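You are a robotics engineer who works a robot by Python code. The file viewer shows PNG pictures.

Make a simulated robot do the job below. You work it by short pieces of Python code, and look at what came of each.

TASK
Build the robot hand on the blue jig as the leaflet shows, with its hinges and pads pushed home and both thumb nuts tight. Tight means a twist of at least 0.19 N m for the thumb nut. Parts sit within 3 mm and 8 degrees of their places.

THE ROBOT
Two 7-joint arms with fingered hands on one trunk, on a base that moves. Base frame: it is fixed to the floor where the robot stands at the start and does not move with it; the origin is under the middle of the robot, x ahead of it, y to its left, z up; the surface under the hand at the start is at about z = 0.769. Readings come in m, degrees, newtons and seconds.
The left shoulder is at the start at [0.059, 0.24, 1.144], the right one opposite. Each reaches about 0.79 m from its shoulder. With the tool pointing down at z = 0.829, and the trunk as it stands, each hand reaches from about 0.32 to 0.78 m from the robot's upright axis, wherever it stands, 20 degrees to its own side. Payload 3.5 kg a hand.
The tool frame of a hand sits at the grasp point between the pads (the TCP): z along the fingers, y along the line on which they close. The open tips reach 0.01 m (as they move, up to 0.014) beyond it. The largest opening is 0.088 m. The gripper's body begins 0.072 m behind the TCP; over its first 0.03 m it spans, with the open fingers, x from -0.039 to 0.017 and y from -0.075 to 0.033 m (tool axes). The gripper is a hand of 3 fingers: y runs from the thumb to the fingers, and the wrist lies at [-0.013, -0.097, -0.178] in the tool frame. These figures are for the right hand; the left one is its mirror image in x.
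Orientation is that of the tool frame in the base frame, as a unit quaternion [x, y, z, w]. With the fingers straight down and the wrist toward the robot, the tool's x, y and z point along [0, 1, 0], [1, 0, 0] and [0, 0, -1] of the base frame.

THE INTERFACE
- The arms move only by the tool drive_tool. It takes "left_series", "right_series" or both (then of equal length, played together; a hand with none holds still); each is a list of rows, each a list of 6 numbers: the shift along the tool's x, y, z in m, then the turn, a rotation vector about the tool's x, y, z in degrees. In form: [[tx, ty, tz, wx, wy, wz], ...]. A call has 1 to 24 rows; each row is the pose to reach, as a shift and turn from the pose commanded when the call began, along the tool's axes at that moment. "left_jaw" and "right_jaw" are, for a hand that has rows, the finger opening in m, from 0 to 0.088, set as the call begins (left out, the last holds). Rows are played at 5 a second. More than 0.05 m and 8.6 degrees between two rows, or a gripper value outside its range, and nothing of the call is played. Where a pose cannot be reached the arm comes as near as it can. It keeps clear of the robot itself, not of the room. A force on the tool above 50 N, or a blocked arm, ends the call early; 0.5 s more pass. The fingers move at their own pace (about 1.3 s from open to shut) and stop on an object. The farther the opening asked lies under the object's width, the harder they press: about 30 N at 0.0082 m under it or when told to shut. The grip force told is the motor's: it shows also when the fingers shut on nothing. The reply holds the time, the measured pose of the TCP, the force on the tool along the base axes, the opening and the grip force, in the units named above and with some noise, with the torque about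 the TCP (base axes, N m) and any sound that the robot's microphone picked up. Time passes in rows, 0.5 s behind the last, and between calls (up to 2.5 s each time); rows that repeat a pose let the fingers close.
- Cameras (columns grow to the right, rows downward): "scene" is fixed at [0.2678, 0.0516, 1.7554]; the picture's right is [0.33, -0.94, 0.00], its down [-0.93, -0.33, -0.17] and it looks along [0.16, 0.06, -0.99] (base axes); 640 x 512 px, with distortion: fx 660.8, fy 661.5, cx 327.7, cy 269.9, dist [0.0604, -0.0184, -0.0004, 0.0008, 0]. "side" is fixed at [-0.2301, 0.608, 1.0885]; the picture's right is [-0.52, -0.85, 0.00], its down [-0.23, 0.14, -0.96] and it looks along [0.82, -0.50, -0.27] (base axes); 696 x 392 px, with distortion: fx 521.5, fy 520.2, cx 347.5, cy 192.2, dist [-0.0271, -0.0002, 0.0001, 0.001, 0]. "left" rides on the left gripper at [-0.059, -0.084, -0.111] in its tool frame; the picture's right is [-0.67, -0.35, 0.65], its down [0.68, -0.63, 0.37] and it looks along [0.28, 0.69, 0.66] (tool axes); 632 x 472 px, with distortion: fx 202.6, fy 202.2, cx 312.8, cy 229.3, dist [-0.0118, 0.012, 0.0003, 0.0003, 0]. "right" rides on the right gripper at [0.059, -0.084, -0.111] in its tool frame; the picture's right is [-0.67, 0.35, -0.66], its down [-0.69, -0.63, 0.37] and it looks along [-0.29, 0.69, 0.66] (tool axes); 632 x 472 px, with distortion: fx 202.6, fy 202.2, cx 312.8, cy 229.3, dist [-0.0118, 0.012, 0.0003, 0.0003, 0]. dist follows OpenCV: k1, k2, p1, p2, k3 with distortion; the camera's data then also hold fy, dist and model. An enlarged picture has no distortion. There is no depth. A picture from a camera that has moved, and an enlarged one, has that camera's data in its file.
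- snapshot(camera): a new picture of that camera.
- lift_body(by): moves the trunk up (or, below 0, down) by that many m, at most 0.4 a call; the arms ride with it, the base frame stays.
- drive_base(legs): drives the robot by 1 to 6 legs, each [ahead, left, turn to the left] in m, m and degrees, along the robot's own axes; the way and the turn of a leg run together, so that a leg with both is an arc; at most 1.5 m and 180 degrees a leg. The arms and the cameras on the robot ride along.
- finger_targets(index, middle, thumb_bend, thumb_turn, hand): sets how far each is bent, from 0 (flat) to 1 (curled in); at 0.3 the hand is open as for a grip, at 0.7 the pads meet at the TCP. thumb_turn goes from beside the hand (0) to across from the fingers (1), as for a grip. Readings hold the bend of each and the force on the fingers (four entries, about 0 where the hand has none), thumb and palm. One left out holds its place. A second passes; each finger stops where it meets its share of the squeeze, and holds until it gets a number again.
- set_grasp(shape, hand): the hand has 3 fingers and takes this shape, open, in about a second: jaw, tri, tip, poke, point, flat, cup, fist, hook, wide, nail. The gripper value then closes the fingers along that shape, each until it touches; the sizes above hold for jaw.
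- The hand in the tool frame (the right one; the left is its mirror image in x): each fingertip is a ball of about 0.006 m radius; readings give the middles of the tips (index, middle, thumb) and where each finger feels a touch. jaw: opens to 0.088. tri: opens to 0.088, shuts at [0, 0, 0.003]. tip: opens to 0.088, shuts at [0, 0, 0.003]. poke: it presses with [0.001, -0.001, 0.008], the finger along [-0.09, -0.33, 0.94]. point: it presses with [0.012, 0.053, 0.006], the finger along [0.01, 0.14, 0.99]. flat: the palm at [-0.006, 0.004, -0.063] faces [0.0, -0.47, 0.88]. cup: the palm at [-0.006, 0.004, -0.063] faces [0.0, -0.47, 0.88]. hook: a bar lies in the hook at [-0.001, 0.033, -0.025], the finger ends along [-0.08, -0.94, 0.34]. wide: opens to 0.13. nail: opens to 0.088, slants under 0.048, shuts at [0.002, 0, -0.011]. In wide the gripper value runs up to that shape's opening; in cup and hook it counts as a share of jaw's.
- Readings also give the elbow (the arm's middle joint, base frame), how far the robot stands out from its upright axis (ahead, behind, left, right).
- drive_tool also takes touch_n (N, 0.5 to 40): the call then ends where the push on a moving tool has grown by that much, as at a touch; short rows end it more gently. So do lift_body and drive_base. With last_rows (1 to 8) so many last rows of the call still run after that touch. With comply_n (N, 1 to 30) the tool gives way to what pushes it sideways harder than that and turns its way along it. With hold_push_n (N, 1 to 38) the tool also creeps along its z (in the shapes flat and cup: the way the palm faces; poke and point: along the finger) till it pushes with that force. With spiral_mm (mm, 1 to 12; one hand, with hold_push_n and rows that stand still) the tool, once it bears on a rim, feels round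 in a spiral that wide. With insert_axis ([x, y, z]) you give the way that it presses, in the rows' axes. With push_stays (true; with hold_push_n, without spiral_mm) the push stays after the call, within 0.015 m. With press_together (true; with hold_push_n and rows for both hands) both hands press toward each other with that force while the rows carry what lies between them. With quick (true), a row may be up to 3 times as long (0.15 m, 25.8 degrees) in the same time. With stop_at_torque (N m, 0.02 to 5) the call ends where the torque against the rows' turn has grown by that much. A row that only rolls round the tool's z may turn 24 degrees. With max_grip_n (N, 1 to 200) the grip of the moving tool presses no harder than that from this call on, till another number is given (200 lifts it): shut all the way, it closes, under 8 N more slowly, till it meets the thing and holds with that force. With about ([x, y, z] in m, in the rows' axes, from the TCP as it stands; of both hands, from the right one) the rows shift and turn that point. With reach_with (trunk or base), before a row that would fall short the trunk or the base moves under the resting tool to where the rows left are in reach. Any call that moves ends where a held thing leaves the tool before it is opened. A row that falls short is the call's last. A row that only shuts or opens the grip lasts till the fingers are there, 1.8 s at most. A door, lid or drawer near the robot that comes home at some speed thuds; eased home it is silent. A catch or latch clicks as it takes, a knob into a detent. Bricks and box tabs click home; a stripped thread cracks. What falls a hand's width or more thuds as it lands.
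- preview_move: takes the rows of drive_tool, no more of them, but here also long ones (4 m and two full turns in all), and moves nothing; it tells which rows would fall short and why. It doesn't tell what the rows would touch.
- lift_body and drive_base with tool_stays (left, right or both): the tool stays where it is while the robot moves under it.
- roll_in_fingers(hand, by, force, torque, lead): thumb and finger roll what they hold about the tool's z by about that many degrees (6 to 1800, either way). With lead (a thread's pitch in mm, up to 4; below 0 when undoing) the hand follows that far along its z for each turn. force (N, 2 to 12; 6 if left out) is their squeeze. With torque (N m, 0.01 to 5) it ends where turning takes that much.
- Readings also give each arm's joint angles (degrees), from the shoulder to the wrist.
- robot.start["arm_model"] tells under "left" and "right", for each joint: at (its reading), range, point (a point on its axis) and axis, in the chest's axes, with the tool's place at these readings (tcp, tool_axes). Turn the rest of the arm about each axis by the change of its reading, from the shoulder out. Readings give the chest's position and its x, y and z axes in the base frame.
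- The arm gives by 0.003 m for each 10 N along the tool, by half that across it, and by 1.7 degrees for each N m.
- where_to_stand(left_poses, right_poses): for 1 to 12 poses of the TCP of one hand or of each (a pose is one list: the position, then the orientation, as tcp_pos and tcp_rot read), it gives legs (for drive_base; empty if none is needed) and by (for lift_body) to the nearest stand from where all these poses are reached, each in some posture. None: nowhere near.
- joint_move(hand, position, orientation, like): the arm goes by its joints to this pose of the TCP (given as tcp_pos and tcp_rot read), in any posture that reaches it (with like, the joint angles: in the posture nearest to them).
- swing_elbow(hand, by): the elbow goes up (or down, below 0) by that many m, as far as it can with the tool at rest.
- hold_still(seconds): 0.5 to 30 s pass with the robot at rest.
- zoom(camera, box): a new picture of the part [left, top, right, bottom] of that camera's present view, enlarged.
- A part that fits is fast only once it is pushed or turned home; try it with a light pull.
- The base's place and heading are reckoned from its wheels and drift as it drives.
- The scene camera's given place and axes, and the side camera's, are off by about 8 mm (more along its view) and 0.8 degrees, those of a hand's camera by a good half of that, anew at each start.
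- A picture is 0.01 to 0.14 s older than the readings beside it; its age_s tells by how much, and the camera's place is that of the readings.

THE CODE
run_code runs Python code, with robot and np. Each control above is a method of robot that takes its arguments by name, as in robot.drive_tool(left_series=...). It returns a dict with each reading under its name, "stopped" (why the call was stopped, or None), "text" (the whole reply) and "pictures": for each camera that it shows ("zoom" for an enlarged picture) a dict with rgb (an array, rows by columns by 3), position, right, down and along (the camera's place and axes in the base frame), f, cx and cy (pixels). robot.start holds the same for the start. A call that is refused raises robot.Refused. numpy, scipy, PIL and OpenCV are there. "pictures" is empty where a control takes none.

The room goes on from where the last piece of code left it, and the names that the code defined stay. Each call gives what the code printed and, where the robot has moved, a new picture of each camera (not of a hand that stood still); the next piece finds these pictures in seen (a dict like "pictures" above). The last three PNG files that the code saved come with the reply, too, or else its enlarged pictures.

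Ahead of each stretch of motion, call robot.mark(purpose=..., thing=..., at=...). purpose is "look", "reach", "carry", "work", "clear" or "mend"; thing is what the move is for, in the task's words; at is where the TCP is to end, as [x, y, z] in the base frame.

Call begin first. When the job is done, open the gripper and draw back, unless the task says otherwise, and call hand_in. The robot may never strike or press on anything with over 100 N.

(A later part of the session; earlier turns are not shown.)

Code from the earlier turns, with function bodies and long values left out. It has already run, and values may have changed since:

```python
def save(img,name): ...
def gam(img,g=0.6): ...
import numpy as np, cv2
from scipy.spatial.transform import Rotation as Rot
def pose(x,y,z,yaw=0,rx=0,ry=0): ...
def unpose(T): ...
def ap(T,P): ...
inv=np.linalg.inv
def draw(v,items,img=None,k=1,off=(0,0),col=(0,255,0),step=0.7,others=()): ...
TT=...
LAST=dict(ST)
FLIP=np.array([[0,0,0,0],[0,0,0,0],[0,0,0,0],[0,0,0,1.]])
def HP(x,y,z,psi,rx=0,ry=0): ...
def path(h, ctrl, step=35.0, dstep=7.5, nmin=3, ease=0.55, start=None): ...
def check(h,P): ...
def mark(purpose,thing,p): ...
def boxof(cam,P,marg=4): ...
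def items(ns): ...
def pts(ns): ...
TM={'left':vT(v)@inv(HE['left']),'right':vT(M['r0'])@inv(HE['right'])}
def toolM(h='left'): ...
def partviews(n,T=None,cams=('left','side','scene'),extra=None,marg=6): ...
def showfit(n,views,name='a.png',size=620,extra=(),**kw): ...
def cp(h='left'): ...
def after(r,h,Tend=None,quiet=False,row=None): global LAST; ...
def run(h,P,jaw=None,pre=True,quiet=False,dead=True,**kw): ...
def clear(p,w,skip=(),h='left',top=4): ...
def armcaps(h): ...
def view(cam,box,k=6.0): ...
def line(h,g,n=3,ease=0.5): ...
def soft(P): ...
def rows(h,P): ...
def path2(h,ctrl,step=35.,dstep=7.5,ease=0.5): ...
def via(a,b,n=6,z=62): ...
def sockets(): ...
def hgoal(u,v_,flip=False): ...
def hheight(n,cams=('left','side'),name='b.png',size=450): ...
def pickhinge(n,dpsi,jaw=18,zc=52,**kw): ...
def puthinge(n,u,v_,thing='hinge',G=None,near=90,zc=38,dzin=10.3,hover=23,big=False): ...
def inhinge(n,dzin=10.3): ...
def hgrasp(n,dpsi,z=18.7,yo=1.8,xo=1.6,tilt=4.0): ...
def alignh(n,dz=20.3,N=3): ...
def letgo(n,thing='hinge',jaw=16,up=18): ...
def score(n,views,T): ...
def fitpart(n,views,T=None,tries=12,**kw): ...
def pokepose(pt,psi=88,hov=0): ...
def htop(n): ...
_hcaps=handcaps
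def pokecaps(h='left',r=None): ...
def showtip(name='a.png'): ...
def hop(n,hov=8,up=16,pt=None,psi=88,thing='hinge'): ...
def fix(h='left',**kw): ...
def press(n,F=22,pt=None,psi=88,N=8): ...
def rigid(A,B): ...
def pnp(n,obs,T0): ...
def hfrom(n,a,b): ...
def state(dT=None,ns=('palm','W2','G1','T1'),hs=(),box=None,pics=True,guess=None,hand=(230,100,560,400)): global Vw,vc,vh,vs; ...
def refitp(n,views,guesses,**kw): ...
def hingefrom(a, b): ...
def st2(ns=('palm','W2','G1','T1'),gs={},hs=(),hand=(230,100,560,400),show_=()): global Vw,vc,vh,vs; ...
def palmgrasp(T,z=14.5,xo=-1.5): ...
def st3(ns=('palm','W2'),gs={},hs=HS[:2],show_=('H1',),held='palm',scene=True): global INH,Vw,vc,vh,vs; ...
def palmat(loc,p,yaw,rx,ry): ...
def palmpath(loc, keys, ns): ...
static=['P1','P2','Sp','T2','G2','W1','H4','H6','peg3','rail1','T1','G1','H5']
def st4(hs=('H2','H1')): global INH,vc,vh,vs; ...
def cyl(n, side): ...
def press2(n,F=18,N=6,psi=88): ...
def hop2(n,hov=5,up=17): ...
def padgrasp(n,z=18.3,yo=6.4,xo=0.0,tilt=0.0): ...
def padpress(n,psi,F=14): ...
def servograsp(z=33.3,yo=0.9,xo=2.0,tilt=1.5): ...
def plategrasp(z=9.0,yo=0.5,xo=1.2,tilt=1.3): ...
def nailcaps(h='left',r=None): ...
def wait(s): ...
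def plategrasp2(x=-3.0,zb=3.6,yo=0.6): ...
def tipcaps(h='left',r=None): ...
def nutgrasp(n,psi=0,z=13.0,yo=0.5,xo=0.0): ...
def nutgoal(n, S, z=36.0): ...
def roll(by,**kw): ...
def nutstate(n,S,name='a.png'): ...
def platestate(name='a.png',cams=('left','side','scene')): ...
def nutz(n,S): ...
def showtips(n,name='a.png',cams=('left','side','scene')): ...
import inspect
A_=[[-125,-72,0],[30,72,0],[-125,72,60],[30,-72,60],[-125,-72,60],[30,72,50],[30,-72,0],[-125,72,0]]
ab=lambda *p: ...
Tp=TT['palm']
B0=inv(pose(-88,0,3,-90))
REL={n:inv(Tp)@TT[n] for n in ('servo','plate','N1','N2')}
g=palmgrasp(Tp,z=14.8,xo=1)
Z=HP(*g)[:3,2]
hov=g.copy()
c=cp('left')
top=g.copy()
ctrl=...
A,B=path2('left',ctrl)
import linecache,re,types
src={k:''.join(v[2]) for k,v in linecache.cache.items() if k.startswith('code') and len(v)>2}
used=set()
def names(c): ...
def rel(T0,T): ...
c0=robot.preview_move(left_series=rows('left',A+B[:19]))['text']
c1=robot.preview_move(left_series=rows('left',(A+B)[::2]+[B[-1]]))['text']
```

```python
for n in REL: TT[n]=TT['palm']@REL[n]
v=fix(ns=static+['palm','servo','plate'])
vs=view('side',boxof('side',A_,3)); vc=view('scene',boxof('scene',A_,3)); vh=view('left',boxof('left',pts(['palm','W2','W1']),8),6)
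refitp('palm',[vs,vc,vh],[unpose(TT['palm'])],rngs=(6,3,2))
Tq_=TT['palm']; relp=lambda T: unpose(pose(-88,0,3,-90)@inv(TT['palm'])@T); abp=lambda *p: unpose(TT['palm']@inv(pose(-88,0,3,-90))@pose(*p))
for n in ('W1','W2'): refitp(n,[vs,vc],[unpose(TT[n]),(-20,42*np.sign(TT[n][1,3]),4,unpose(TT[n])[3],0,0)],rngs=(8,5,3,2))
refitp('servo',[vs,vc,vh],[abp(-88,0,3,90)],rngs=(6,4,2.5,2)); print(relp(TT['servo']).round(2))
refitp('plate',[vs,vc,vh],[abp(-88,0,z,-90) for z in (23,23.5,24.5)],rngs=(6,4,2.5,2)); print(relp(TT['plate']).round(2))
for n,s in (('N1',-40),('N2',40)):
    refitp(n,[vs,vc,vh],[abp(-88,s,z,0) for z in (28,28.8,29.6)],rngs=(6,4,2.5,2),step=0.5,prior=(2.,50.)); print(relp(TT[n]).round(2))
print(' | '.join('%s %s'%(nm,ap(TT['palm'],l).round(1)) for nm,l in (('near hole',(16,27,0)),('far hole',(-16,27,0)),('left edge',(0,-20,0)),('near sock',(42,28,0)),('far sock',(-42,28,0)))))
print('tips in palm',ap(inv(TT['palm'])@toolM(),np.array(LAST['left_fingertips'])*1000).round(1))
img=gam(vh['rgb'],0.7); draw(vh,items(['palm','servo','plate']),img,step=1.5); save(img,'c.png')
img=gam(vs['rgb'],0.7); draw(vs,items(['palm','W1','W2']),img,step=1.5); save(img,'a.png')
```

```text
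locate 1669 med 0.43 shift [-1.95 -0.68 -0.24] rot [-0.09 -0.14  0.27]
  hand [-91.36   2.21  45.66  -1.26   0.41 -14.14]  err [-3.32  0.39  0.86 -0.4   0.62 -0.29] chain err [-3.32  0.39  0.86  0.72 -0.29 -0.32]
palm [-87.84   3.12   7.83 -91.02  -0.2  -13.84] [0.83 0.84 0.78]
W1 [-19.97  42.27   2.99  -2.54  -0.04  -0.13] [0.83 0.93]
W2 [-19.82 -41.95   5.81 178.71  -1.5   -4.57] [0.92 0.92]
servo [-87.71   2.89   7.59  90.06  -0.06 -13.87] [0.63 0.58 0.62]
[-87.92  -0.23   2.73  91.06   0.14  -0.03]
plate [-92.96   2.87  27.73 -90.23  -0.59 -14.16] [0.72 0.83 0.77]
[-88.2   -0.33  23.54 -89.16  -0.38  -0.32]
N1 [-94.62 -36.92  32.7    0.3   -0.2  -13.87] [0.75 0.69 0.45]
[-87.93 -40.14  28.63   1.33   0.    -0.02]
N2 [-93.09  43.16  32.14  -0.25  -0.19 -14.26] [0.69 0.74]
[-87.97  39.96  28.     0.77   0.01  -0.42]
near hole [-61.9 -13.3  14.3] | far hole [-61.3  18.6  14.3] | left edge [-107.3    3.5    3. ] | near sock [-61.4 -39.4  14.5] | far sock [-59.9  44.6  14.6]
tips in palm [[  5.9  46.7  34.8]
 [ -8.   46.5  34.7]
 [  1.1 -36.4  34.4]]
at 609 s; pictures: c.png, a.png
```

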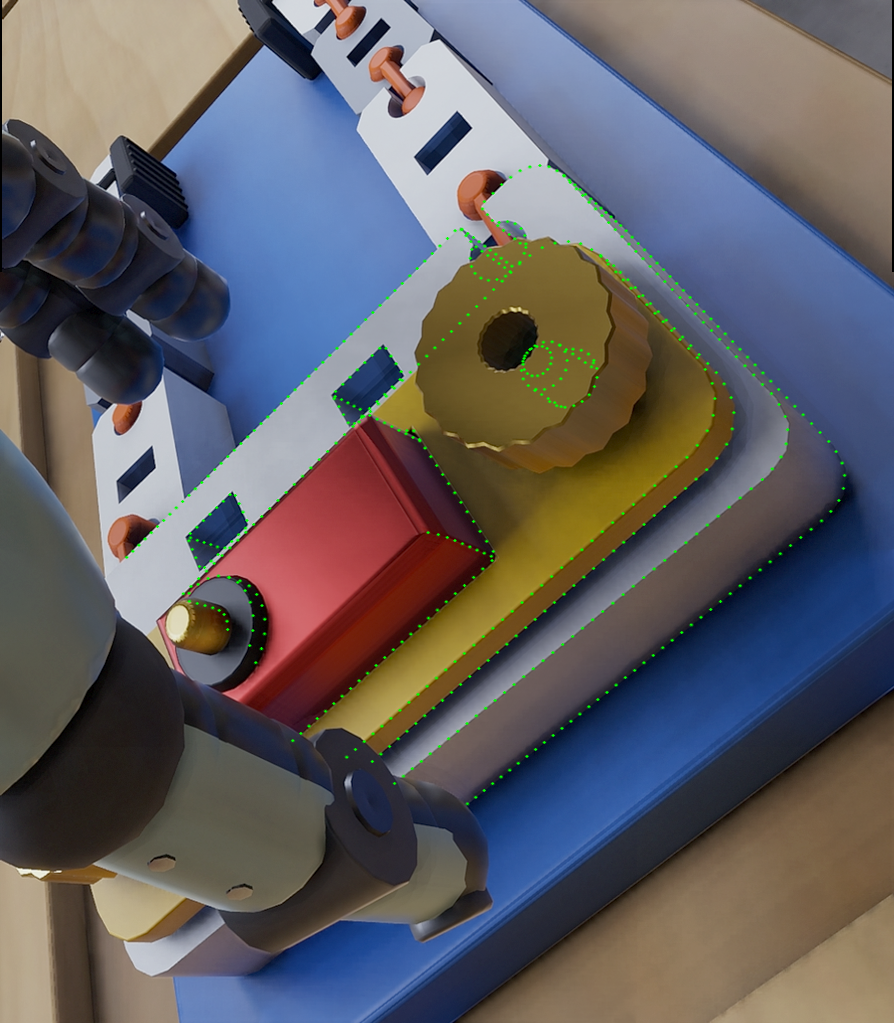

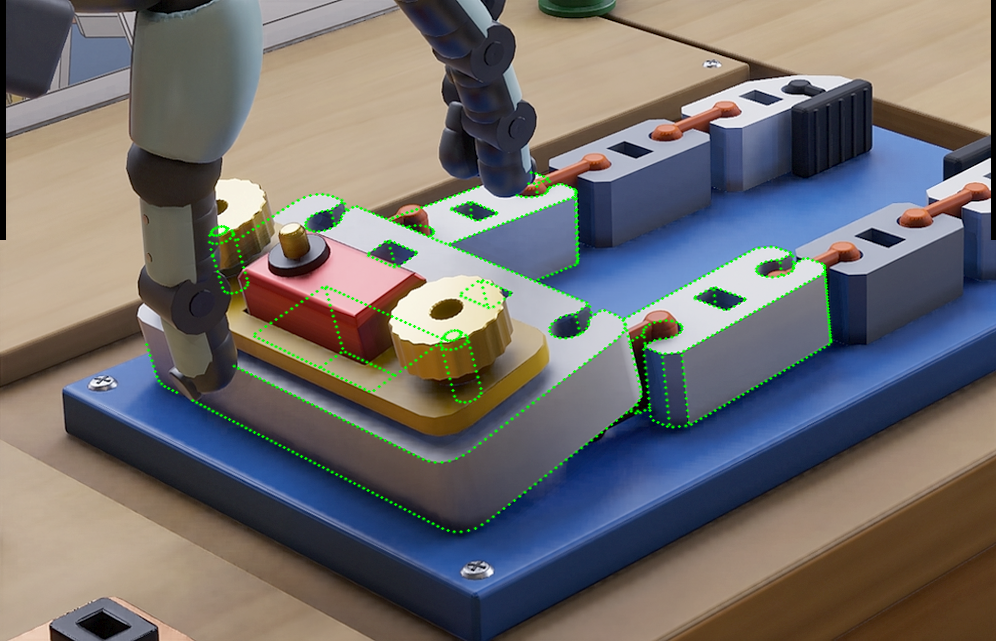

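```python
for n in ('servo','plate','N1','N2'): REL[n]=inv(TT['palm'])@TT[n]
g=palmgrasp(TT['palm'],z=14.8,xo=1); Z=HP(*g)[:3,2]; g[:3]+=0.5*HP(*g)[:3,1]
P=[np.r_[g[:3]-Z*d,g[3:]] for d in (17,12,7,3,0.8,0)]
mark('mend','palm',g)
r=run('left',P,touch_n=6)
fix(ns=static+['palm','servo','plate'])
print('tips in palm',ap(inv(TT['palm'])@toolM(),np.array(LAST['left_fingertips'])*1000).round(1))
tp=ap(inv(TT['palm'])@toolM(),np.array(LAST['left_fingertips'])*1000)
if r['stopped'] is None and abs((tp[:2,1].mean()+tp[2,1])/2-8)<1.2 and abs(tp[:,2].mean()-11.8)<1.8:
    r=run('left',[g]*3,jaw=0,max_grip_n=20)
    fix(ns=static+['W1'])
    vs=view('side',boxof('side',A_,3)); vc=view('scene',boxof('scene',A_,3)); vh=view('left',boxof('left',pts(['palm','W2','W1']),8),6)
    refitp('palm',[vs,vc,vh],[unpose(TT['palm'])],rngs=(8,5,3,2))
    INH=inv(TM['left'])@TT['palm']; print('  in hand',unpose(FLIP@INH).round(2))
    print(' | '.join('%s %s'%(nm,ap(TT['palm'],l).round(1)) for nm,l in (('near hole',(16,27,0)),('far hole',(-16,27,0)),('left edge',(0,-20,0)),('near sock',(42,28,0)),('far sock',(-42,28,0)))))
    showfit('palm',[vh,vs,vc],'a.png',660,marg=1.2)
else:
    vv=partviews('palm',marg=14); showfit('palm',vv,'a.png',660,marg=1.2)
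```

```text
t 610.6 stopped: None | hand [-83.15   2.03  24.23  -1.02  -0.2  -13.84] read [-82.6  -0.2  23.7  -1.3   0.  -13.7] w 0.0711 grip 0.0 F [0.1, -1.2, 0.5] Tq [-0.01, -0.02, -0.02]
  tips [[-0.0048, 0.0411, 0.0029], [0.0091, 0.0408, 0.0032], [-0.0004, -0.0421, 0.003]] ff [0.0, 0.0, 0.0, 0.0, 0.0, 0.0] q [6.6, 75.9, -30.4, 95.0, 147.1, -58.4, -80.5] elbow [0.079, 0.5265, 1.0891]
  TEXT: ["left joints allow a turn about the tool's z of: [190.0, -50.0]", 'stops so far: 1, the hardest at 58 N']
locate 1264 med 0.25 shift [-1.8   0.17  0.02] rot [-0.05 -0.12  0.16]
  hand [-83.82   2.64  23.98  -1.26   0.17 -13.74]  err [-0.67  0.61 -0.25 -0.23  0.37  0.11] chain err [-0.84  0.61 -0.09  0.47  0.08 -0.19]
tips in palm [[  5.4  48.8  11.7]
 [ -8.5  48.6  11.5]
 [  0.6 -34.3  11.8]]
t 611.7 stopped: None | hand [-83.15   2.03  24.23  -1.02  -0.2  -13.84] read [-82.6   0.5  25.3  -0.8  -0.3 -13.7] w 0.0525 grip 14.6 F [0.3, -0.7, 0.2] Tq [0.02, -0.01, 0.0]
  tips [[-0.0045, 0.0321, 0.0027], [0.0089, 0.0307, 0.0036], [0.0003, -0.0346, 0.0016]] ff [0.7, 2.1, 0.1, 0.0, 3.0, 0.1] q [6.7, 76.0, -30.5, 94.9, 147.3, -58.5, -80.0] elbow [0.0765, 0.5276, 1.0893]
  TEXT: ["left joints allow a turn about the tool's z of: [190.0, -50.0]", 'stops so far: 1, the hardest at 58 N', 'left_mean force: [-0.47, -0.22, 0.08]', 'left_touch: [[-0.0047, 0.0265, 0.0032], [0.009, 0.0263, 0.0026], [-0.0003, -0.0294, 0.0021]]']
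locate 672 med 0.3 shift [-0.7   2.04 -1.26] rot [0.33 0.16 0.01]
  hand [-82.7    3.53  23.63  -1.1   -0.46 -13.87]  err [ 0.45  1.51 -0.6  -0.08 -0.26 -0.02] chain err [ 0.09  1.7  -0.56 -0.04  0.   -0.18]
palm [-87.93   2.81   7.8  -90.84  -0.2  -13.7 ] [0.85 0.83 0.35]
  in hand [ -8.86  -0.77 -14.12 -89.77   0.26   0.18]
near hole [-61.9 -13.6  14.2] | far hole [-61.5  18.4  14.2] | left edge [-107.4    3.1    3.1] | near sock [-61.3 -39.6  14.4] | far sock [-60.1  44.4  14.4]
at 612 s; pictures: scene, left, side, a.png
```

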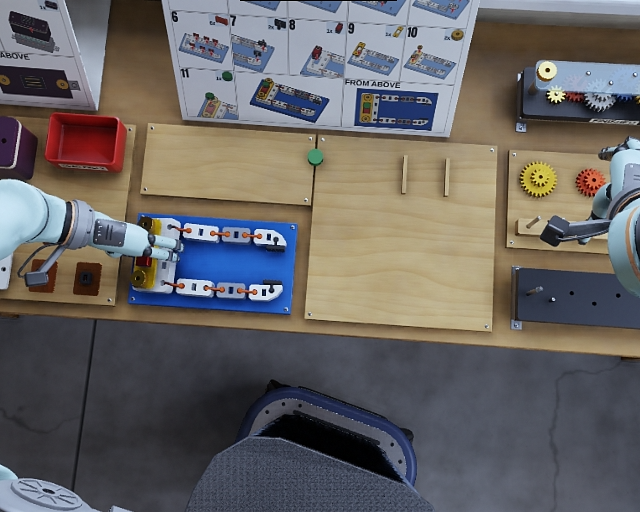

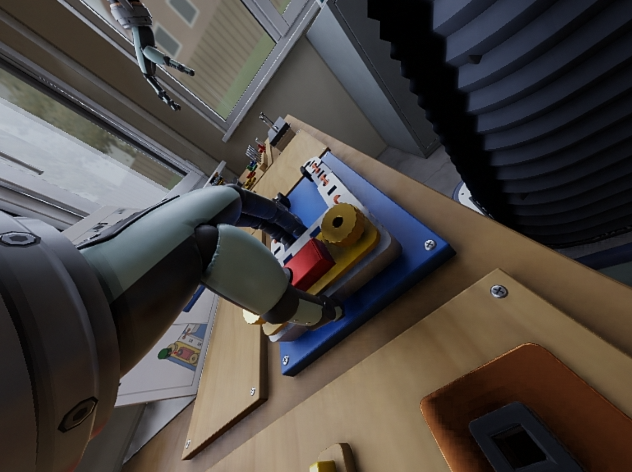

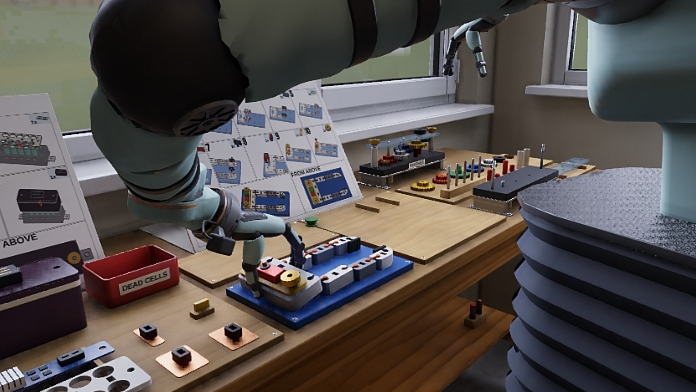

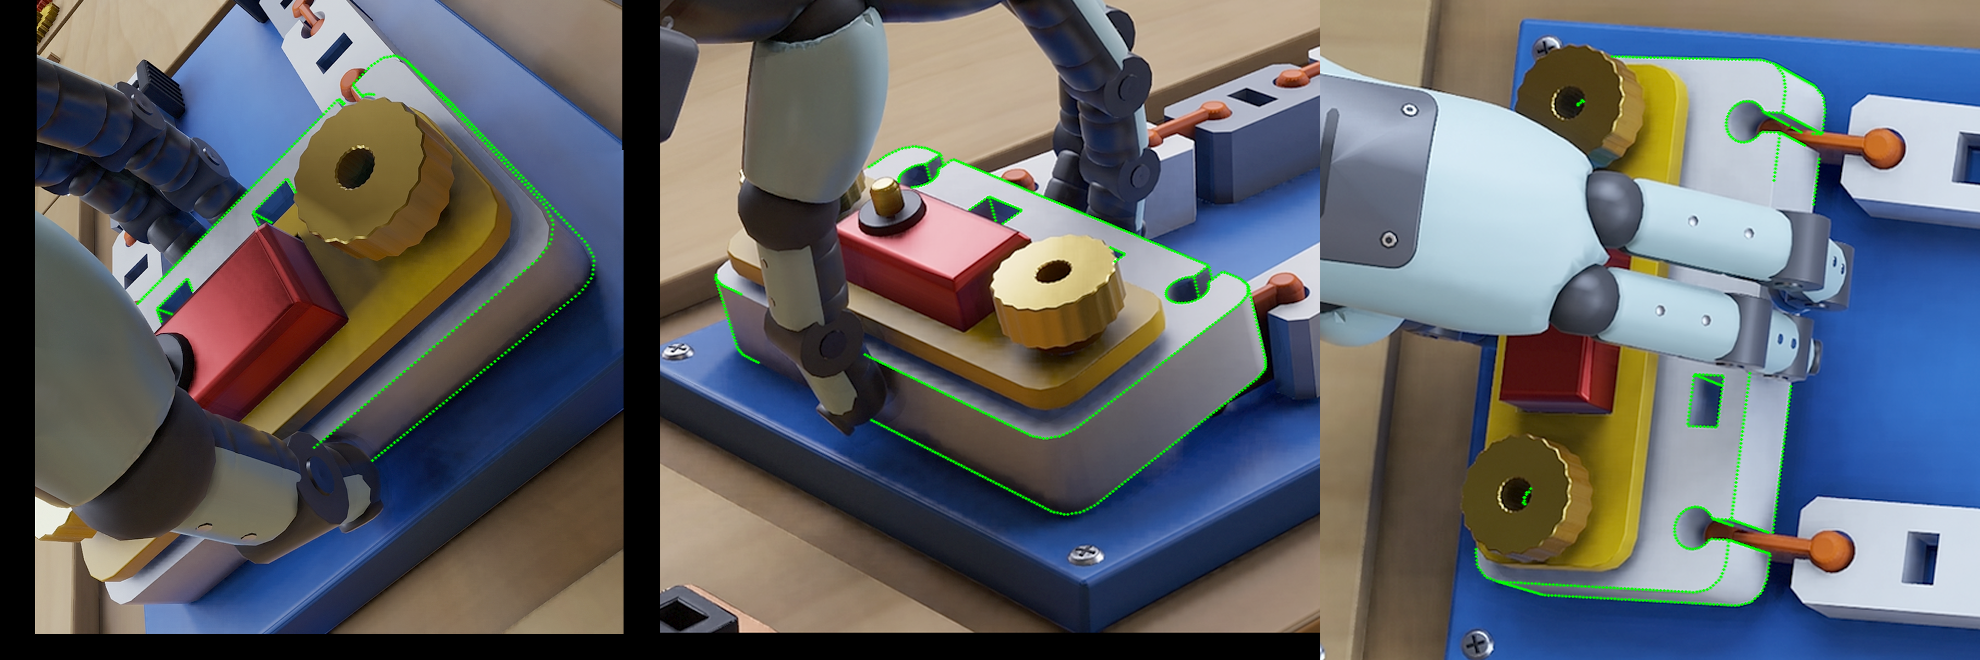

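```python
def pstate(name='a.png',links=True,held=True,hs=()):
    global vs,vc,vh,INH
    if held: TT['palm']=TM['left']@INH
    for n in REL: TT[n]=TT['palm']@REL[n]
    vs=view('side',boxof('side',A_,3)); vc=view('scene',boxof('scene',A_,3))
    refitp('palm',[vs,vc],[unpose(TT['palm'])+[0,0,0,0,0,d] for d in (-2,0,2)],rngs=(12,7,4,2.5,2))
    for n in REL: TT[n]=TT['palm']@REL[n]
    fix(ns=static+['palm','servo','plate']); vh=view('left',boxof('left',pts(['palm','W2','W1']),8),6)
    refitp('palm',[vs,vc,vh],[unpose(TT['palm'])],rngs=(4,2.5,2))
    for n in REL: TT[n]=TT['palm']@REL[n]
    if links:
        for n in ('W2','W1'):
            p=unpose(TT[n]); refitp(n,[vs,vc],[p,(p[0],p[1],3,p[3],0,0),(p[0],p[1],4.5,p[3],0,-2)],rngs=(8,5,3,2))
    for n in hs:
        sg=np.sign(TT[n][1,3]); refitp(n,[vs,vc,vh],[(-49,42*sg,z,y,0,0) for z in (3,4.5) for y in (-3,0,3)],rngs=(5,3,2),step=0.4,prior=(2.,60.))
    if held: INH=inv(TM['left'])@TT['palm']; print('  in hand',unpose(FLIP@INH).round(2))
    print(' | '.join('%s %s'%(nm,ap(TT['palm'],l).round(1)) for nm,l in (('near hole',(16,27,0)),('far hole',(-16,27,0)),('left edge',(0,-20,0)))))
    ims=[]
    for w in (vs,vc):
        img=gam(w['rgb'],0.75); draw(w,items(['palm','W1','W2']+list(hs)),img,step=1.5); ims.append(cv2.resize(img,(int(img.shape[1]*640/img.shape[0]),640)))
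    save(np.hstack(ims),name)
loc=(0,27,0)
P=palmpath(loc,[(-61.6,2.2,14.9,-90.7,0,-12.5),(-61.2,0,14.9,-90,0,-8)],[1,4])
mark('mend','palm',palmgrasp(pose(-88,0,3,-90)))
r=run('left',P+[P[-1]],touch_n=8)
pstate()
```

```text
t 613.2 stopped: None | hand [-81.17   0.8   26.38  -0.25  -0.26  -8.17] read [-81.   -2.8  26.7   0.   -0.1  -8.3] w 0.046 grip 20.0 F [-0.2, 0.7, -1.0] Tq [-0.05, -0.02, 0.01]
  tips [[-0.005, 0.0301, 0.0034], [0.0089, 0.0307, 0.0036], [-0.0009, -0.032, 0.002]] ff [12.4, 6.8, 0.0, 0.1, 20.0, 0.0] q [8.8, 79.0, -33.7, 99.6, 139.4, -52.9, -73.4] elbow [0.0842, 0.5302, 1.1034]
  TEXT: ["left joints allow a turn about the tool's z of: [200.0, -30.0]", 'stops so far: 1, the hardest at 58 N', 'left_touch: [[-0.0047, 0.027, 0.0033], [0.0097, 0.0268, 0.0027], [0.0003, -0.029, 0.0019]]']
palm [-87.27   0.43   9.77 -89.53  -0.01  -8.46] [0.93 0.85]
locate 1259 med 0.25 shift [-0.88  0.11 -0.75] rot [-0.18 -0.11  0.16]
  hand [-81.66   0.44  25.57   0.08   0.08  -8.28]  err [-0.48 -0.35 -0.81  0.33  0.35 -0.11] chain err [-0.54  0.49 -1.06  0.33 -0.1   0.25]
palm [-87.32   0.43   9.75 -89.57  -0.03  -8.41] [0.91 0.84 0.85]
W2 [-19.91 -41.84   3.01 178.42  -0.03   0.11] [0.85 0.93]
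W1 [-19.91  42.17   3.05  -2.52  -0.12  -0.19] [0.81 0.95]
  in hand [ -7.89  -0.02 -14.84 -89.64  -0.11  -0.13]
near hole [-60.5 -15.4  13.7] | far hole [-60.7  16.6  13.7] | left edge [-107.1    0.3    6.8]
at 613 s; pictures: scene, left, side, a.png
```

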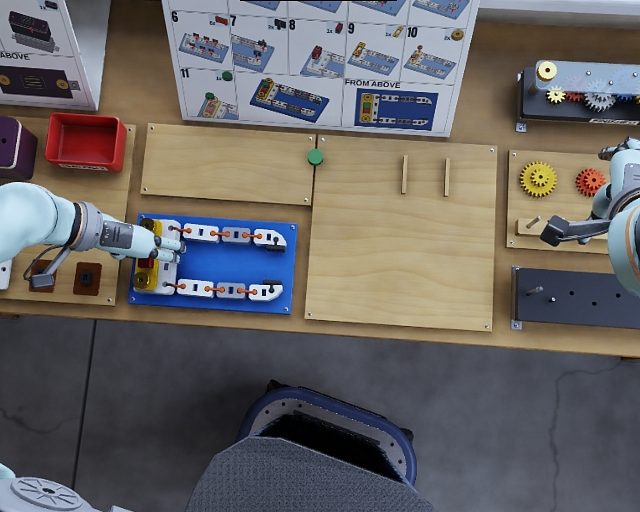

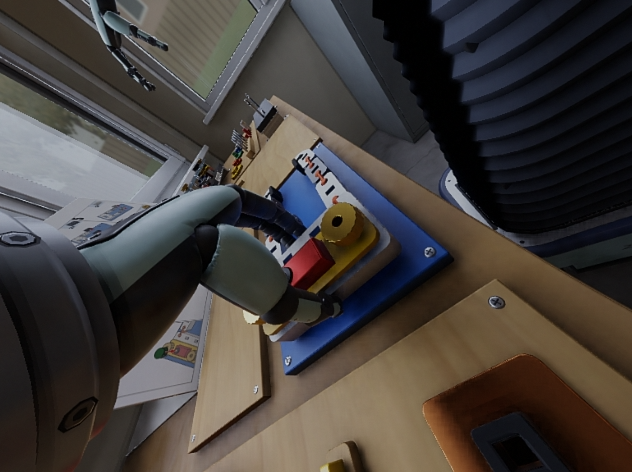

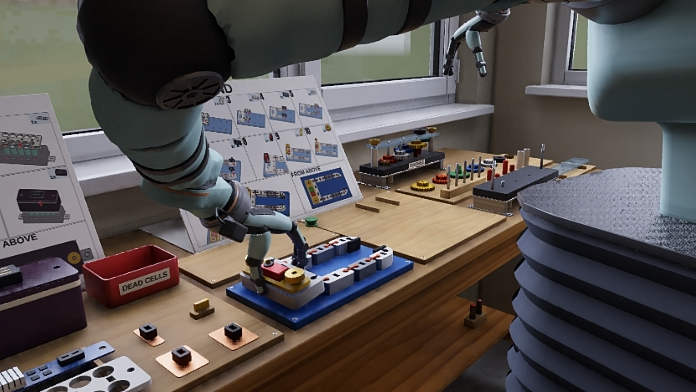

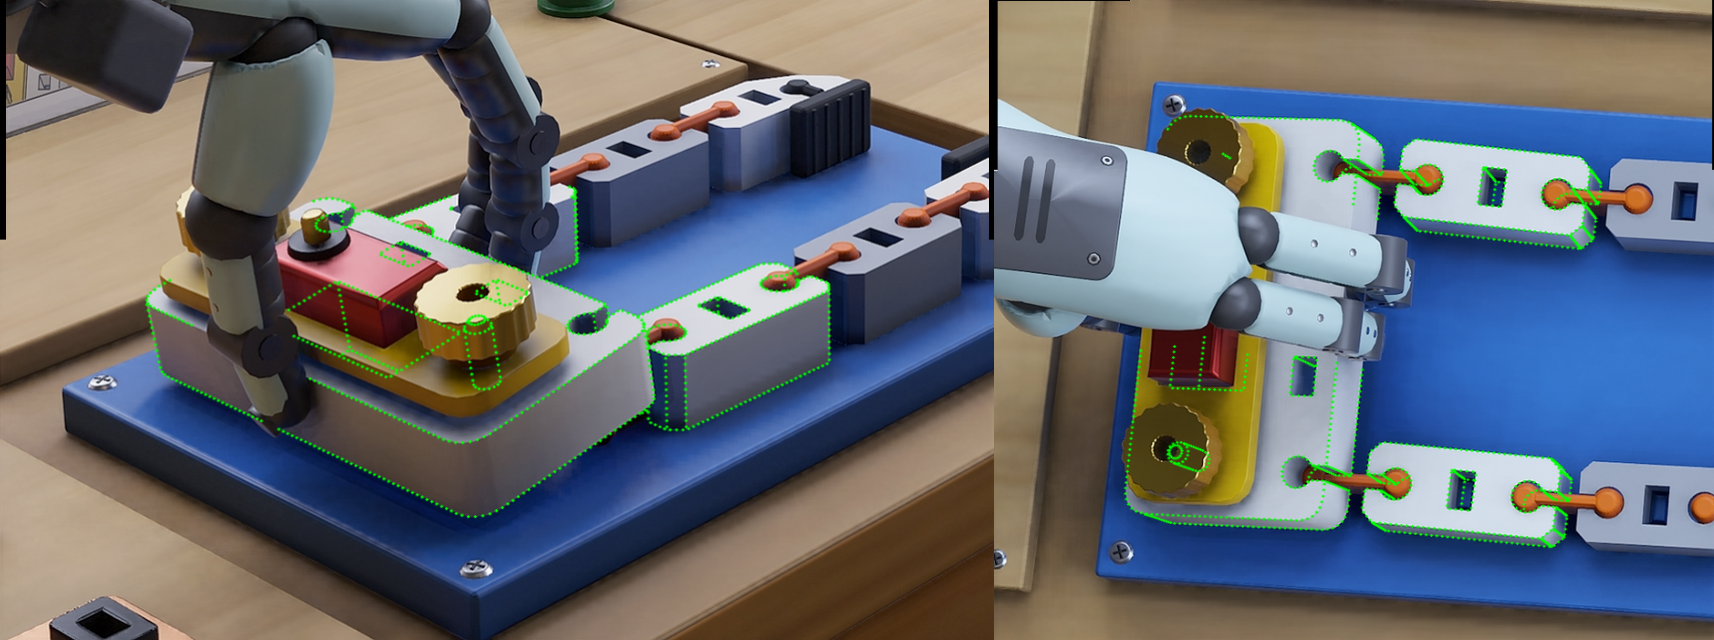

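```python
P=palmpath(loc,[(-61,0,11.5,-90,0,-4),(-61,0,7,-90,0,-0.8),(-61,0,3.5,-90,0,0),(-61,0,1.2,-90,0,0)],[2,2,2,2])
r=run('left',P,touch_n=8)
pstate(hs=('H1','H2'))
```

```text
t 615.1 stopped: None | hand [-80.08  -0.06  16.03  -0.36   0.11   0.12] read [-80.2  -2.7  18.6  -0.5  -0.1   0. ] w 0.0458 grip 19.8 F [0.7, -0.4, 0.3] Tq [0.01, 0.01, 0.02]
  tips [[-0.005, 0.0301, 0.0034], [0.0089, 0.0307, 0.0036], [-0.0009, -0.032, 0.002]] ff [12.5, 7.5, 0.0, 0.0, 20.4, 0.0] q [14.7, 80.6, -40.4, 103.4, 125.8, -49.8, -61.4] elbow [0.0987, 0.5297, 1.1132]
  TEXT: ["left joints allow a turn about the tool's z of: [210.0, -20.0]", 'stops so far: 1, the hardest at 58 N', 'left_touch: [[-0.0051, 0.0269, 0.0036], [0.0086, 0.0266, 0.0035], [-0.0003, -0.0291, 0.0014]]']
palm [-88.29  -0.1    3.17 -90.29   0.12  -0.18] [0.9  0.91]
locate 1237 med 0.24 shift [-1.23 -0.17  0.36] rot [-0.01 -0.12  0.09]
  hand [-80.71  -0.5   17.99  -0.47   0.1   -0.08]  err [-0.63 -0.45  1.97 -0.11 -0.01 -0.21] chain err [-0.92  0.04  1.38  0.17 -0.25 -0.02]
palm [-88.34  -0.1    3.13 -90.33   0.11  -0.12] [0.88 0.92 0.89]
W2 [-19.77 -41.81   3.04 179.66  -0.08  -0.06] [0.89 0.91]
W1 [-19.97  41.97   2.98  -1.78  -0.03   0.  ] [0.93 0.96]
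H1 [-48.81  42.23   2.96   2.39  -0.81   0.01] [0.82 0.63]
H2 [-48.93 -42.03   3.03   0.62  -0.45   0.11] [0.8  0.64 0.83]
  in hand [ -7.66   0.32 -14.85 -89.87   0.    -0.03]
near hole [-61.4 -16.3   3.2] | far hole [-61.2  15.7   3.2] | left edge [-108.3    0.     3.1]
at 615 s; pictures: scene, left, side, a.png
```

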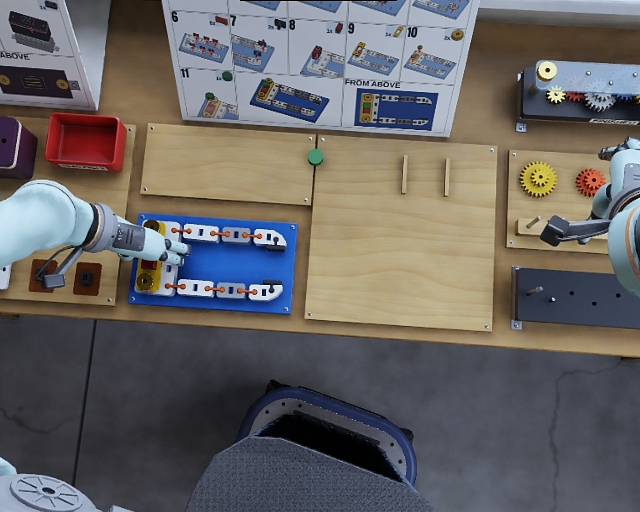

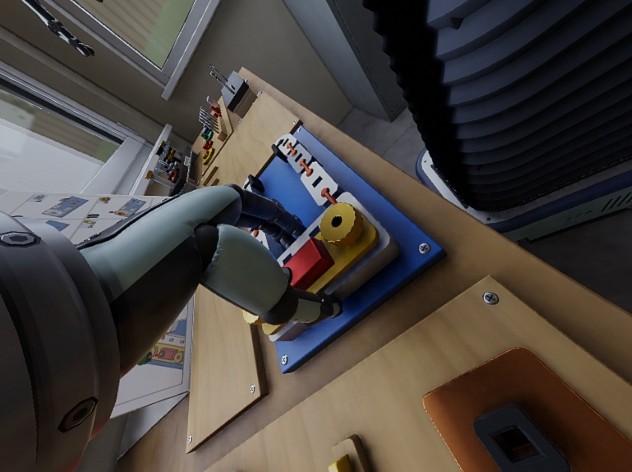

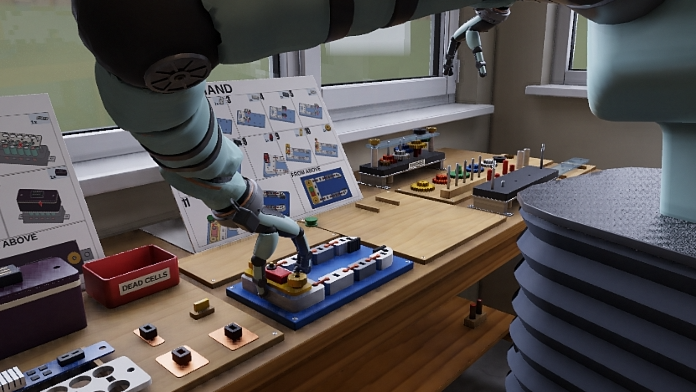

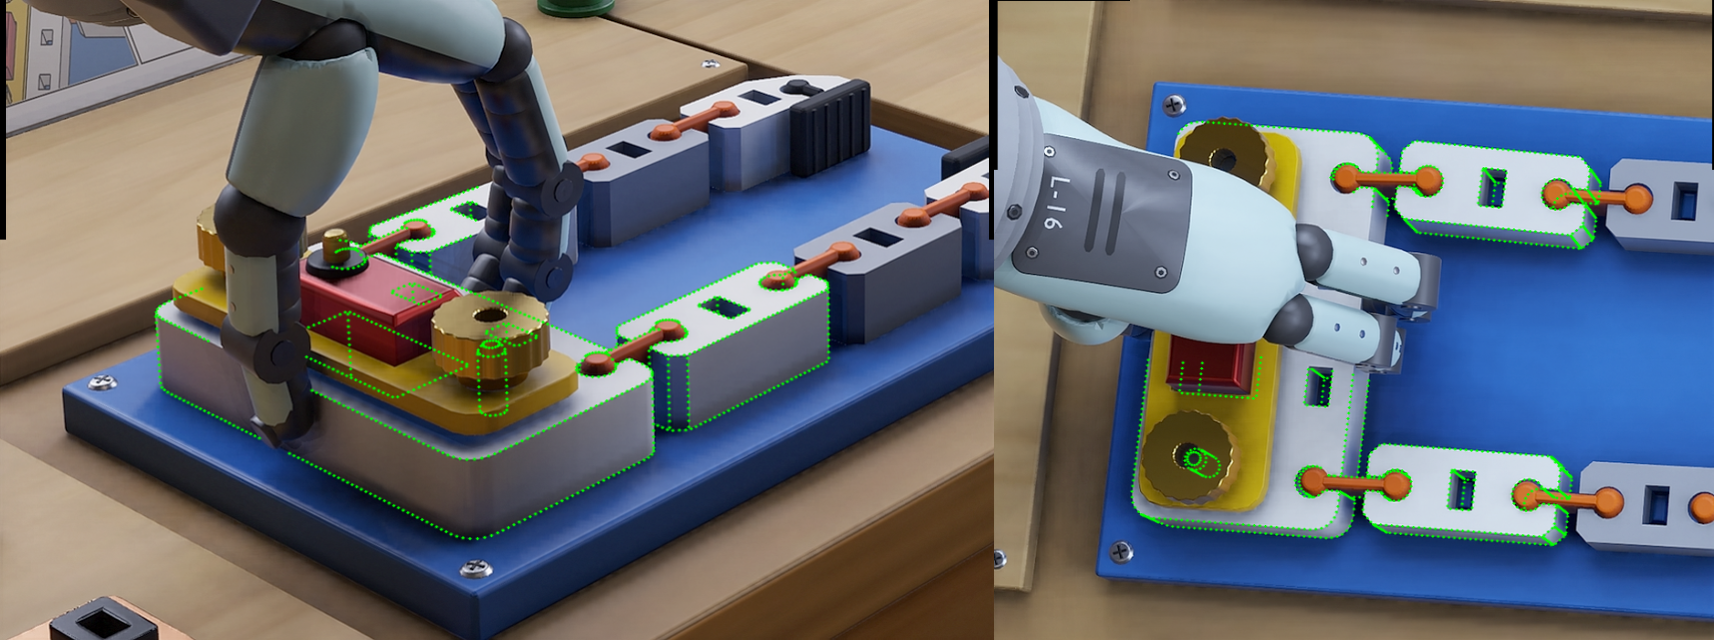

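```python
for n in ('palm','W1','W2','H1','H2'):
    p=unpose(TT[n]); TT[n]=pose(p[0],p[1],3,p[3])
for n in REL: TT[n]=TT['palm']@REL[n]; print(n,unpose(TT[n]).round(2))
def nutjaw(n,psi,z=None,xo=1.8,yo=0.2):
    T=HP(0,0,0,psi); z=TT[n][2,3]+12.7 if z is None else z
    return np.r_[TT[n][:2,3]-xo*T[:2,0]-yo*T[:2,1],z,psi,0,0]
for ps in (20,15,12,8,0,-20,-35,-42,-48):
    g=nutjaw('N1',ps); print(ps,clear(g,22,skip=('N1',),top=2),clear(g,32,skip=('N1',),top=2))
for ps in (48,42,35,0,-15,-22,-28,-33):
    g=nutjaw('N2',ps); print('N2',ps,clear(g,22,skip=('N2',),top=2),clear(g,32,skip=('N2',),top=2))
g=nutjaw('N1',8); c=cp('left'); hv=g+[0,0,5,0,0,0]
P=[c,c+[0,0,0.5,0,0,0]]+path('left',[np.r_[c[:2],40,c[3:]],np.r_[g[0],-12,50,3,0,0],np.r_[g[:2],50,g[3:]],hv],start=c,step=16)
for p in P: print(p.round(1),clear(p,68,top=2))
print(check('left',P), check('left',[nutjaw('N1',a) for a in range(8,-45,-8)]))
```

```text
servo [-88.26  -0.33   2.73  90.73   0.14  -0.03]
plate [-88.54  -0.43  23.54 -89.49  -0.38  -0.32]
N1 [-88.5  -40.24  28.63   0.99   0.    -0.02]
N2 [-88.08  39.86  28.     0.44   0.01  -0.42]
20 [(1.6, 'servo'), (2.8, 'plate')] [(3.0, 'plate'), (3.2, 'servo')]
15 [(2.8, 'plate'), (3.1, 'servo')] [(3.1, 'plate'), (5.1, 'servo')]
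12 [(2.8, 'plate'), (4.1, 'servo')] [(3.3, 'plate'), (6.2, 'servo')]
8 [(2.8, 'plate'), (5.3, 'servo')] [(3.5, 'plate'), (7.8, 'servo')]
0 [(2.8, 'plate'), (7.9, 'servo')] [(4.0, 'plate'), (9.6, 'H2')]
-20 [(2.8, 'plate'), (8.7, 'palm')] [(4.1, 'plate'), (8.9, 'H2')]
-35 [(2.8, 'plate'), (6.0, 'servo')] [(3.4, 'plate'), (6.5, 'servo')]
-42 [(2.8, 'plate'), (3.8, 'servo')] [(3.0, 'plate'), (3.8, 'servo')]
-48 [(2.0, 'servo'), (2.8, 'plate')] [(1.6, 'servo'), (2.9, 'plate')]
N2 48 [(-0.7, 'servo'), (2.6, 'plate')] [(-2.5, 'servo'), (2.6, 'plate')]
N2 42 [(0.7, 'servo'), (2.6, 'plate')] [(-0.1, 'servo'), (2.6, 'plate')]
N2 35 [(2.6, 'plate'), (2.6, 'servo')] [(2.6, 'plate'), (2.7, 'servo')]
N2 0 [(2.7, 'plate'), (8.6, 'palm')] [(4.0, 'plate'), (9.1, 'H1')]
N2 -15 [(2.7, 'plate'), (4.4, 'servo')] [(3.2, 'plate'), (6.5, 'servo')]
N2 -22 [(2.2, 'servo'), (2.7, 'plate')] [(2.8, 'plate'), (3.8, 'servo')]
N2 -28 [(0.5, 'servo'), (2.7, 'plate')] [(1.5, 'servo'), (2.6, 'plate')]
N2 -33 [(-0.7, 'servo'), (2.7, 'plate')] [(-0.5, 'servo'), (2.7, 'plate')]
[-80.5  -0.4  17.4  -0.4   0.1  -0. ] [(5.5, 'palm'), (10.2, 'plate')]
[-80.5  -0.4  17.9  -0.4   0.1  -0. ] [(5.5, 'palm'), (10.1, 'plate')]
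[-80.7  -0.6  25.3  -0.4   0.1  -0. ] [(5.4, 'palm'), (9.1, 'plate')]
[-81.8  -2.2  37.1   0.1   0.1  -0. ] [(10.3, 'palm'), (11.1, 'plate')]
[-86.3  -9.9  47.3   2.2   0.   -0. ] [(17.4, 'palm'), (19.9, 'plate')]
[-88.4 -23.4  49.9   4.9   0.   -0. ] [(19.5, 'palm'), (20.5, 'W2')]
[-88.4 -35.5  49.6   6.9   0.    0. ] [(17.7, 'H2'), (19.1, 'W2')]
[-88.4 -42.   46.3   8.    0.    0. ] [(13.7, 'H2'), (15.9, 'W2')]
every row is in reach every row is in reach
at 615 s; pictures: scene, side
```

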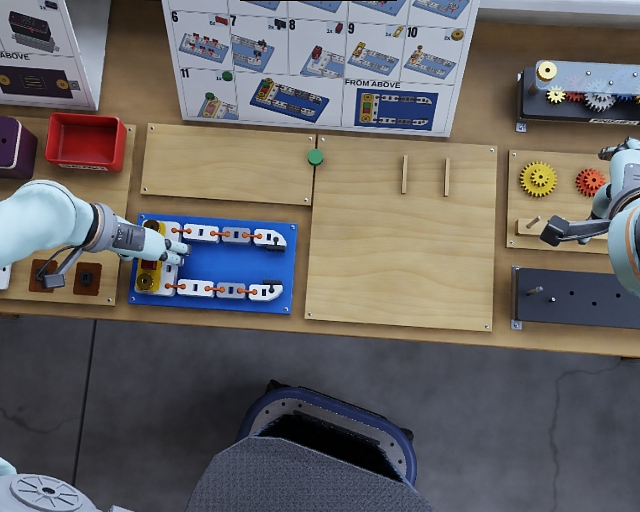

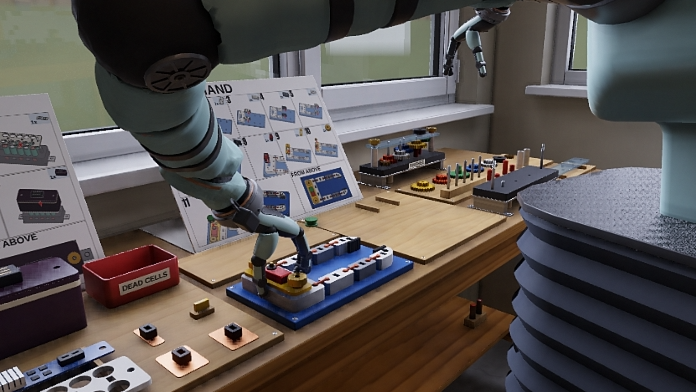

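```python
g=nutjaw('N1',10); hv=g+[0,0,5,0,0,0]
P=[c,c+[0,0,0.5,0,0,0]]+soft(path('left',[np.r_[c[:2],40,c[3:]],np.r_[g[0],-12,50,4,0,0],np.r_[g[:2],50,g[3:]],hv],start=c,step=16))
mark('reach','thumb nut',g)
r=run('left',P,jaw=66)
fix()
def nutfit(n,name='b.png',cams=('left','side')):
    vv=partviews(n,cams=cams,marg=14); p=unpose(TT[n])
    refitp(n,vv,[(p[0],p[1],z,0) for z in (27.6,28.3,29)],rngs=(6,4,2.5,2),step=0.5,prior=(2.,50.))
    showfit(n,vv,name,620,marg=2.0,extra=items(['plate']))
    print('  nut in tool',ap(inv(toolM()),ap(TT[n],[0,0,9.5])).round(2)); return vv
vv=partviews('palm',marg=10); refitp('palm',vv,[unpose(TT['palm'])],rngs=(5,3,2))
vv=nutfit('N1')
```

```text
t 618.1 stopped: None | hand [-88.38 -42.04  46.33  10.     0.     0.  ] read [-88.9 -44.4  46.3   9.8   0.    0.1] w 0.0664 grip 0.1 F [-1.1, 0.3, -0.3] Tq [0.03, 0.02, -0.02]
  tips [[-0.0054, 0.0391, 0.0021], [0.0098, 0.0395, 0.0034], [-0.0005, -0.0405, 0.0025]] ff [0.1, 0.1, 0.0, 0.1, 0.0, 0.0] q [3.8, 93.3, -37.3, 118.0, 121.1, -31.3, -55.2] elbow [0.0729, 0.5459, 1.1729]
  TEXT: ["left joints allow a turn about the tool's z of: [220.0, -10.0]", 'stops so far: 1, the hardest at 58 N']
locate 1840 med 0.22 shift [-0.87  0.06  0.58] rot [-0.02 -0.09  0.01]
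  hand [-88.63 -41.98  47.15   9.8    0.08   0.11]  err [-0.24  0.06  0.82 -0.2   0.08  0.11] chain err [-0.58  0.16  1.14  0.16  0.03 -0.19]
palm [-88.33  -0.07   3.19 -90.41   0.2    0.03] [0.71 0.85 0.91]
N1 [-88.79 -40.59  28.9   -1.38  -0.03   0.03] [0.52 0.69]
  nut in tool [1.39 0.1  8.75]
at 618 s; pictures: scene, left, side, b.png
```

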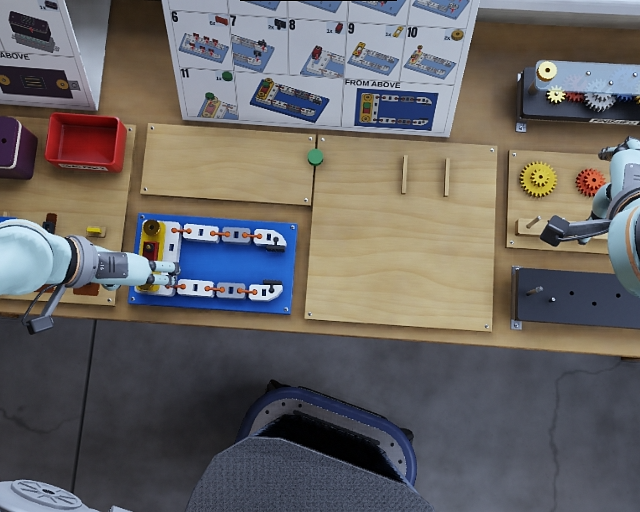

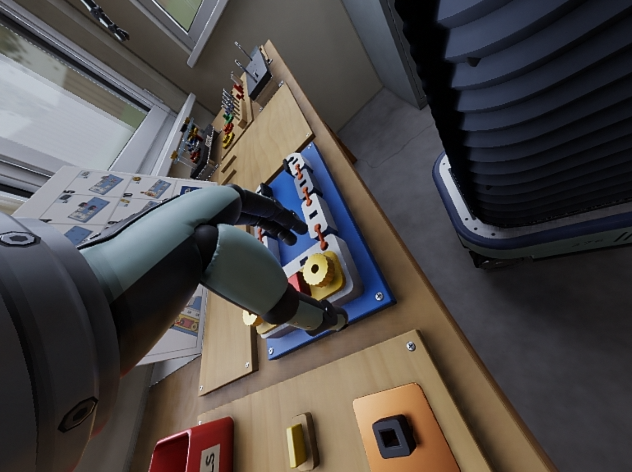

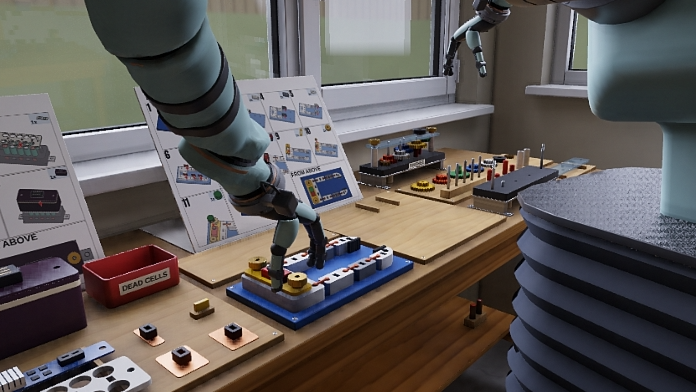

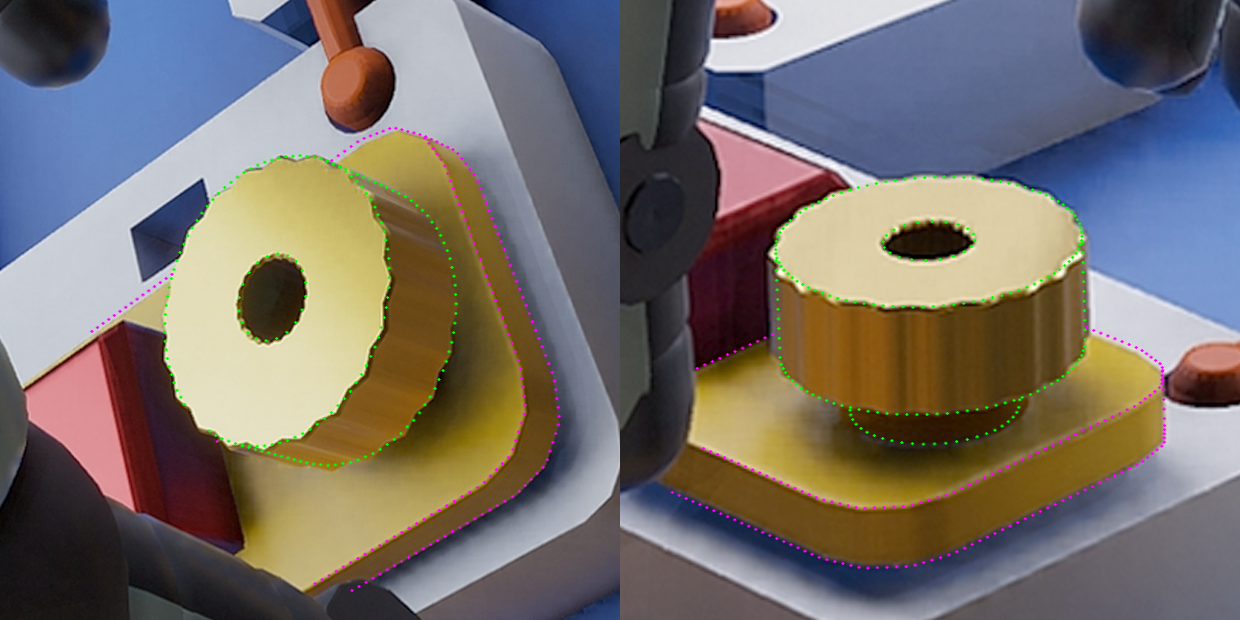

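```python
TT['N1']=pose(-88.65,-40.35,28.8,0)
g=nutjaw('N1',10); c=cp('left')
r=run('left',line('left',g,3),jaw=31,quiet=True); fix()
print('  nut in tool',ap(inv(toolM()),ap(TT['N1'],[0,0,9.5])).round(2))
r=run('left',[g]*5,jaw=0,max_grip_n=20); fix()
print('  nut in tool',ap(inv(toolM()),ap(TT['N1'],[0,0,9.5])).round(2))
vv=partviews('N1',cams=('left','side'),marg=30); showfit('N1',vv,'b.png',620,marg=2.6,extra=items(['plate']))
```

```text
locate 1859 med 0.25 shift [-0.7  -0.49 -0.2 ] rot [ 0.03 -0.06 -0.08]
  hand [-87.93 -42.66  41.62  10.24   0.04   0.1 ]  err [ 0.61 -0.5   0.12  0.24  0.04  0.1 ] chain err [ 0.21 -0.39  0.84  0.16  0.09  0.14]
  nut in tool [ 2.4  -0.3   3.32]
t 620.6 stopped: None | hand [-88.53 -42.16  41.5   10.     0.     0.  ] read [-88.3 -44.5  42.2  10.4   0.1   0.2] w 0.0176 grip 15.0 F [0.0, -0.6, 0.4] Tq [-0.06, 0.0, 0.01]
  tips [[-0.0052, 0.0118, 0.003], [0.0088, 0.0144, 0.0029], [-0.0012, -0.0152, 0.0021]] ff [7.7, 4.7, 0.1, 0.0, 11.6, 0.1] q [4.1, 92.2, -38.0, 117.5, 119.7, -30.9, -54.4] elbow [0.0676, 0.5417, 1.1659]
  TEXT: ["left joints allow a turn about the tool's z of: [220.0, -10.0]", 'stops so far: 1, the hardest at 58 N', 'left_mean force: [-0.42, -0.02, 0.22]', 'left_touch: [[-0.0033, 0.0086, 0.003], [0.0084, 0.01, 0.0029], [0.0, -0.0105, 0.0014]]']
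locate 1916 med 0.46 shift [-0.98 -0.54 -0.66] rot [ 0.1  -0.02 -0.16]
  hand [-88.29 -43.18  41.03  10.31  -0.05   0.01]  err [ 0.24 -1.02 -0.47  0.31 -0.05  0.01] chain err [ 0.23 -1.2   0.23  0.07  0.06  0.36]
  nut in tool [2.85 0.16 2.73]
at 621 s; pictures: scene, left, side, b.png
```

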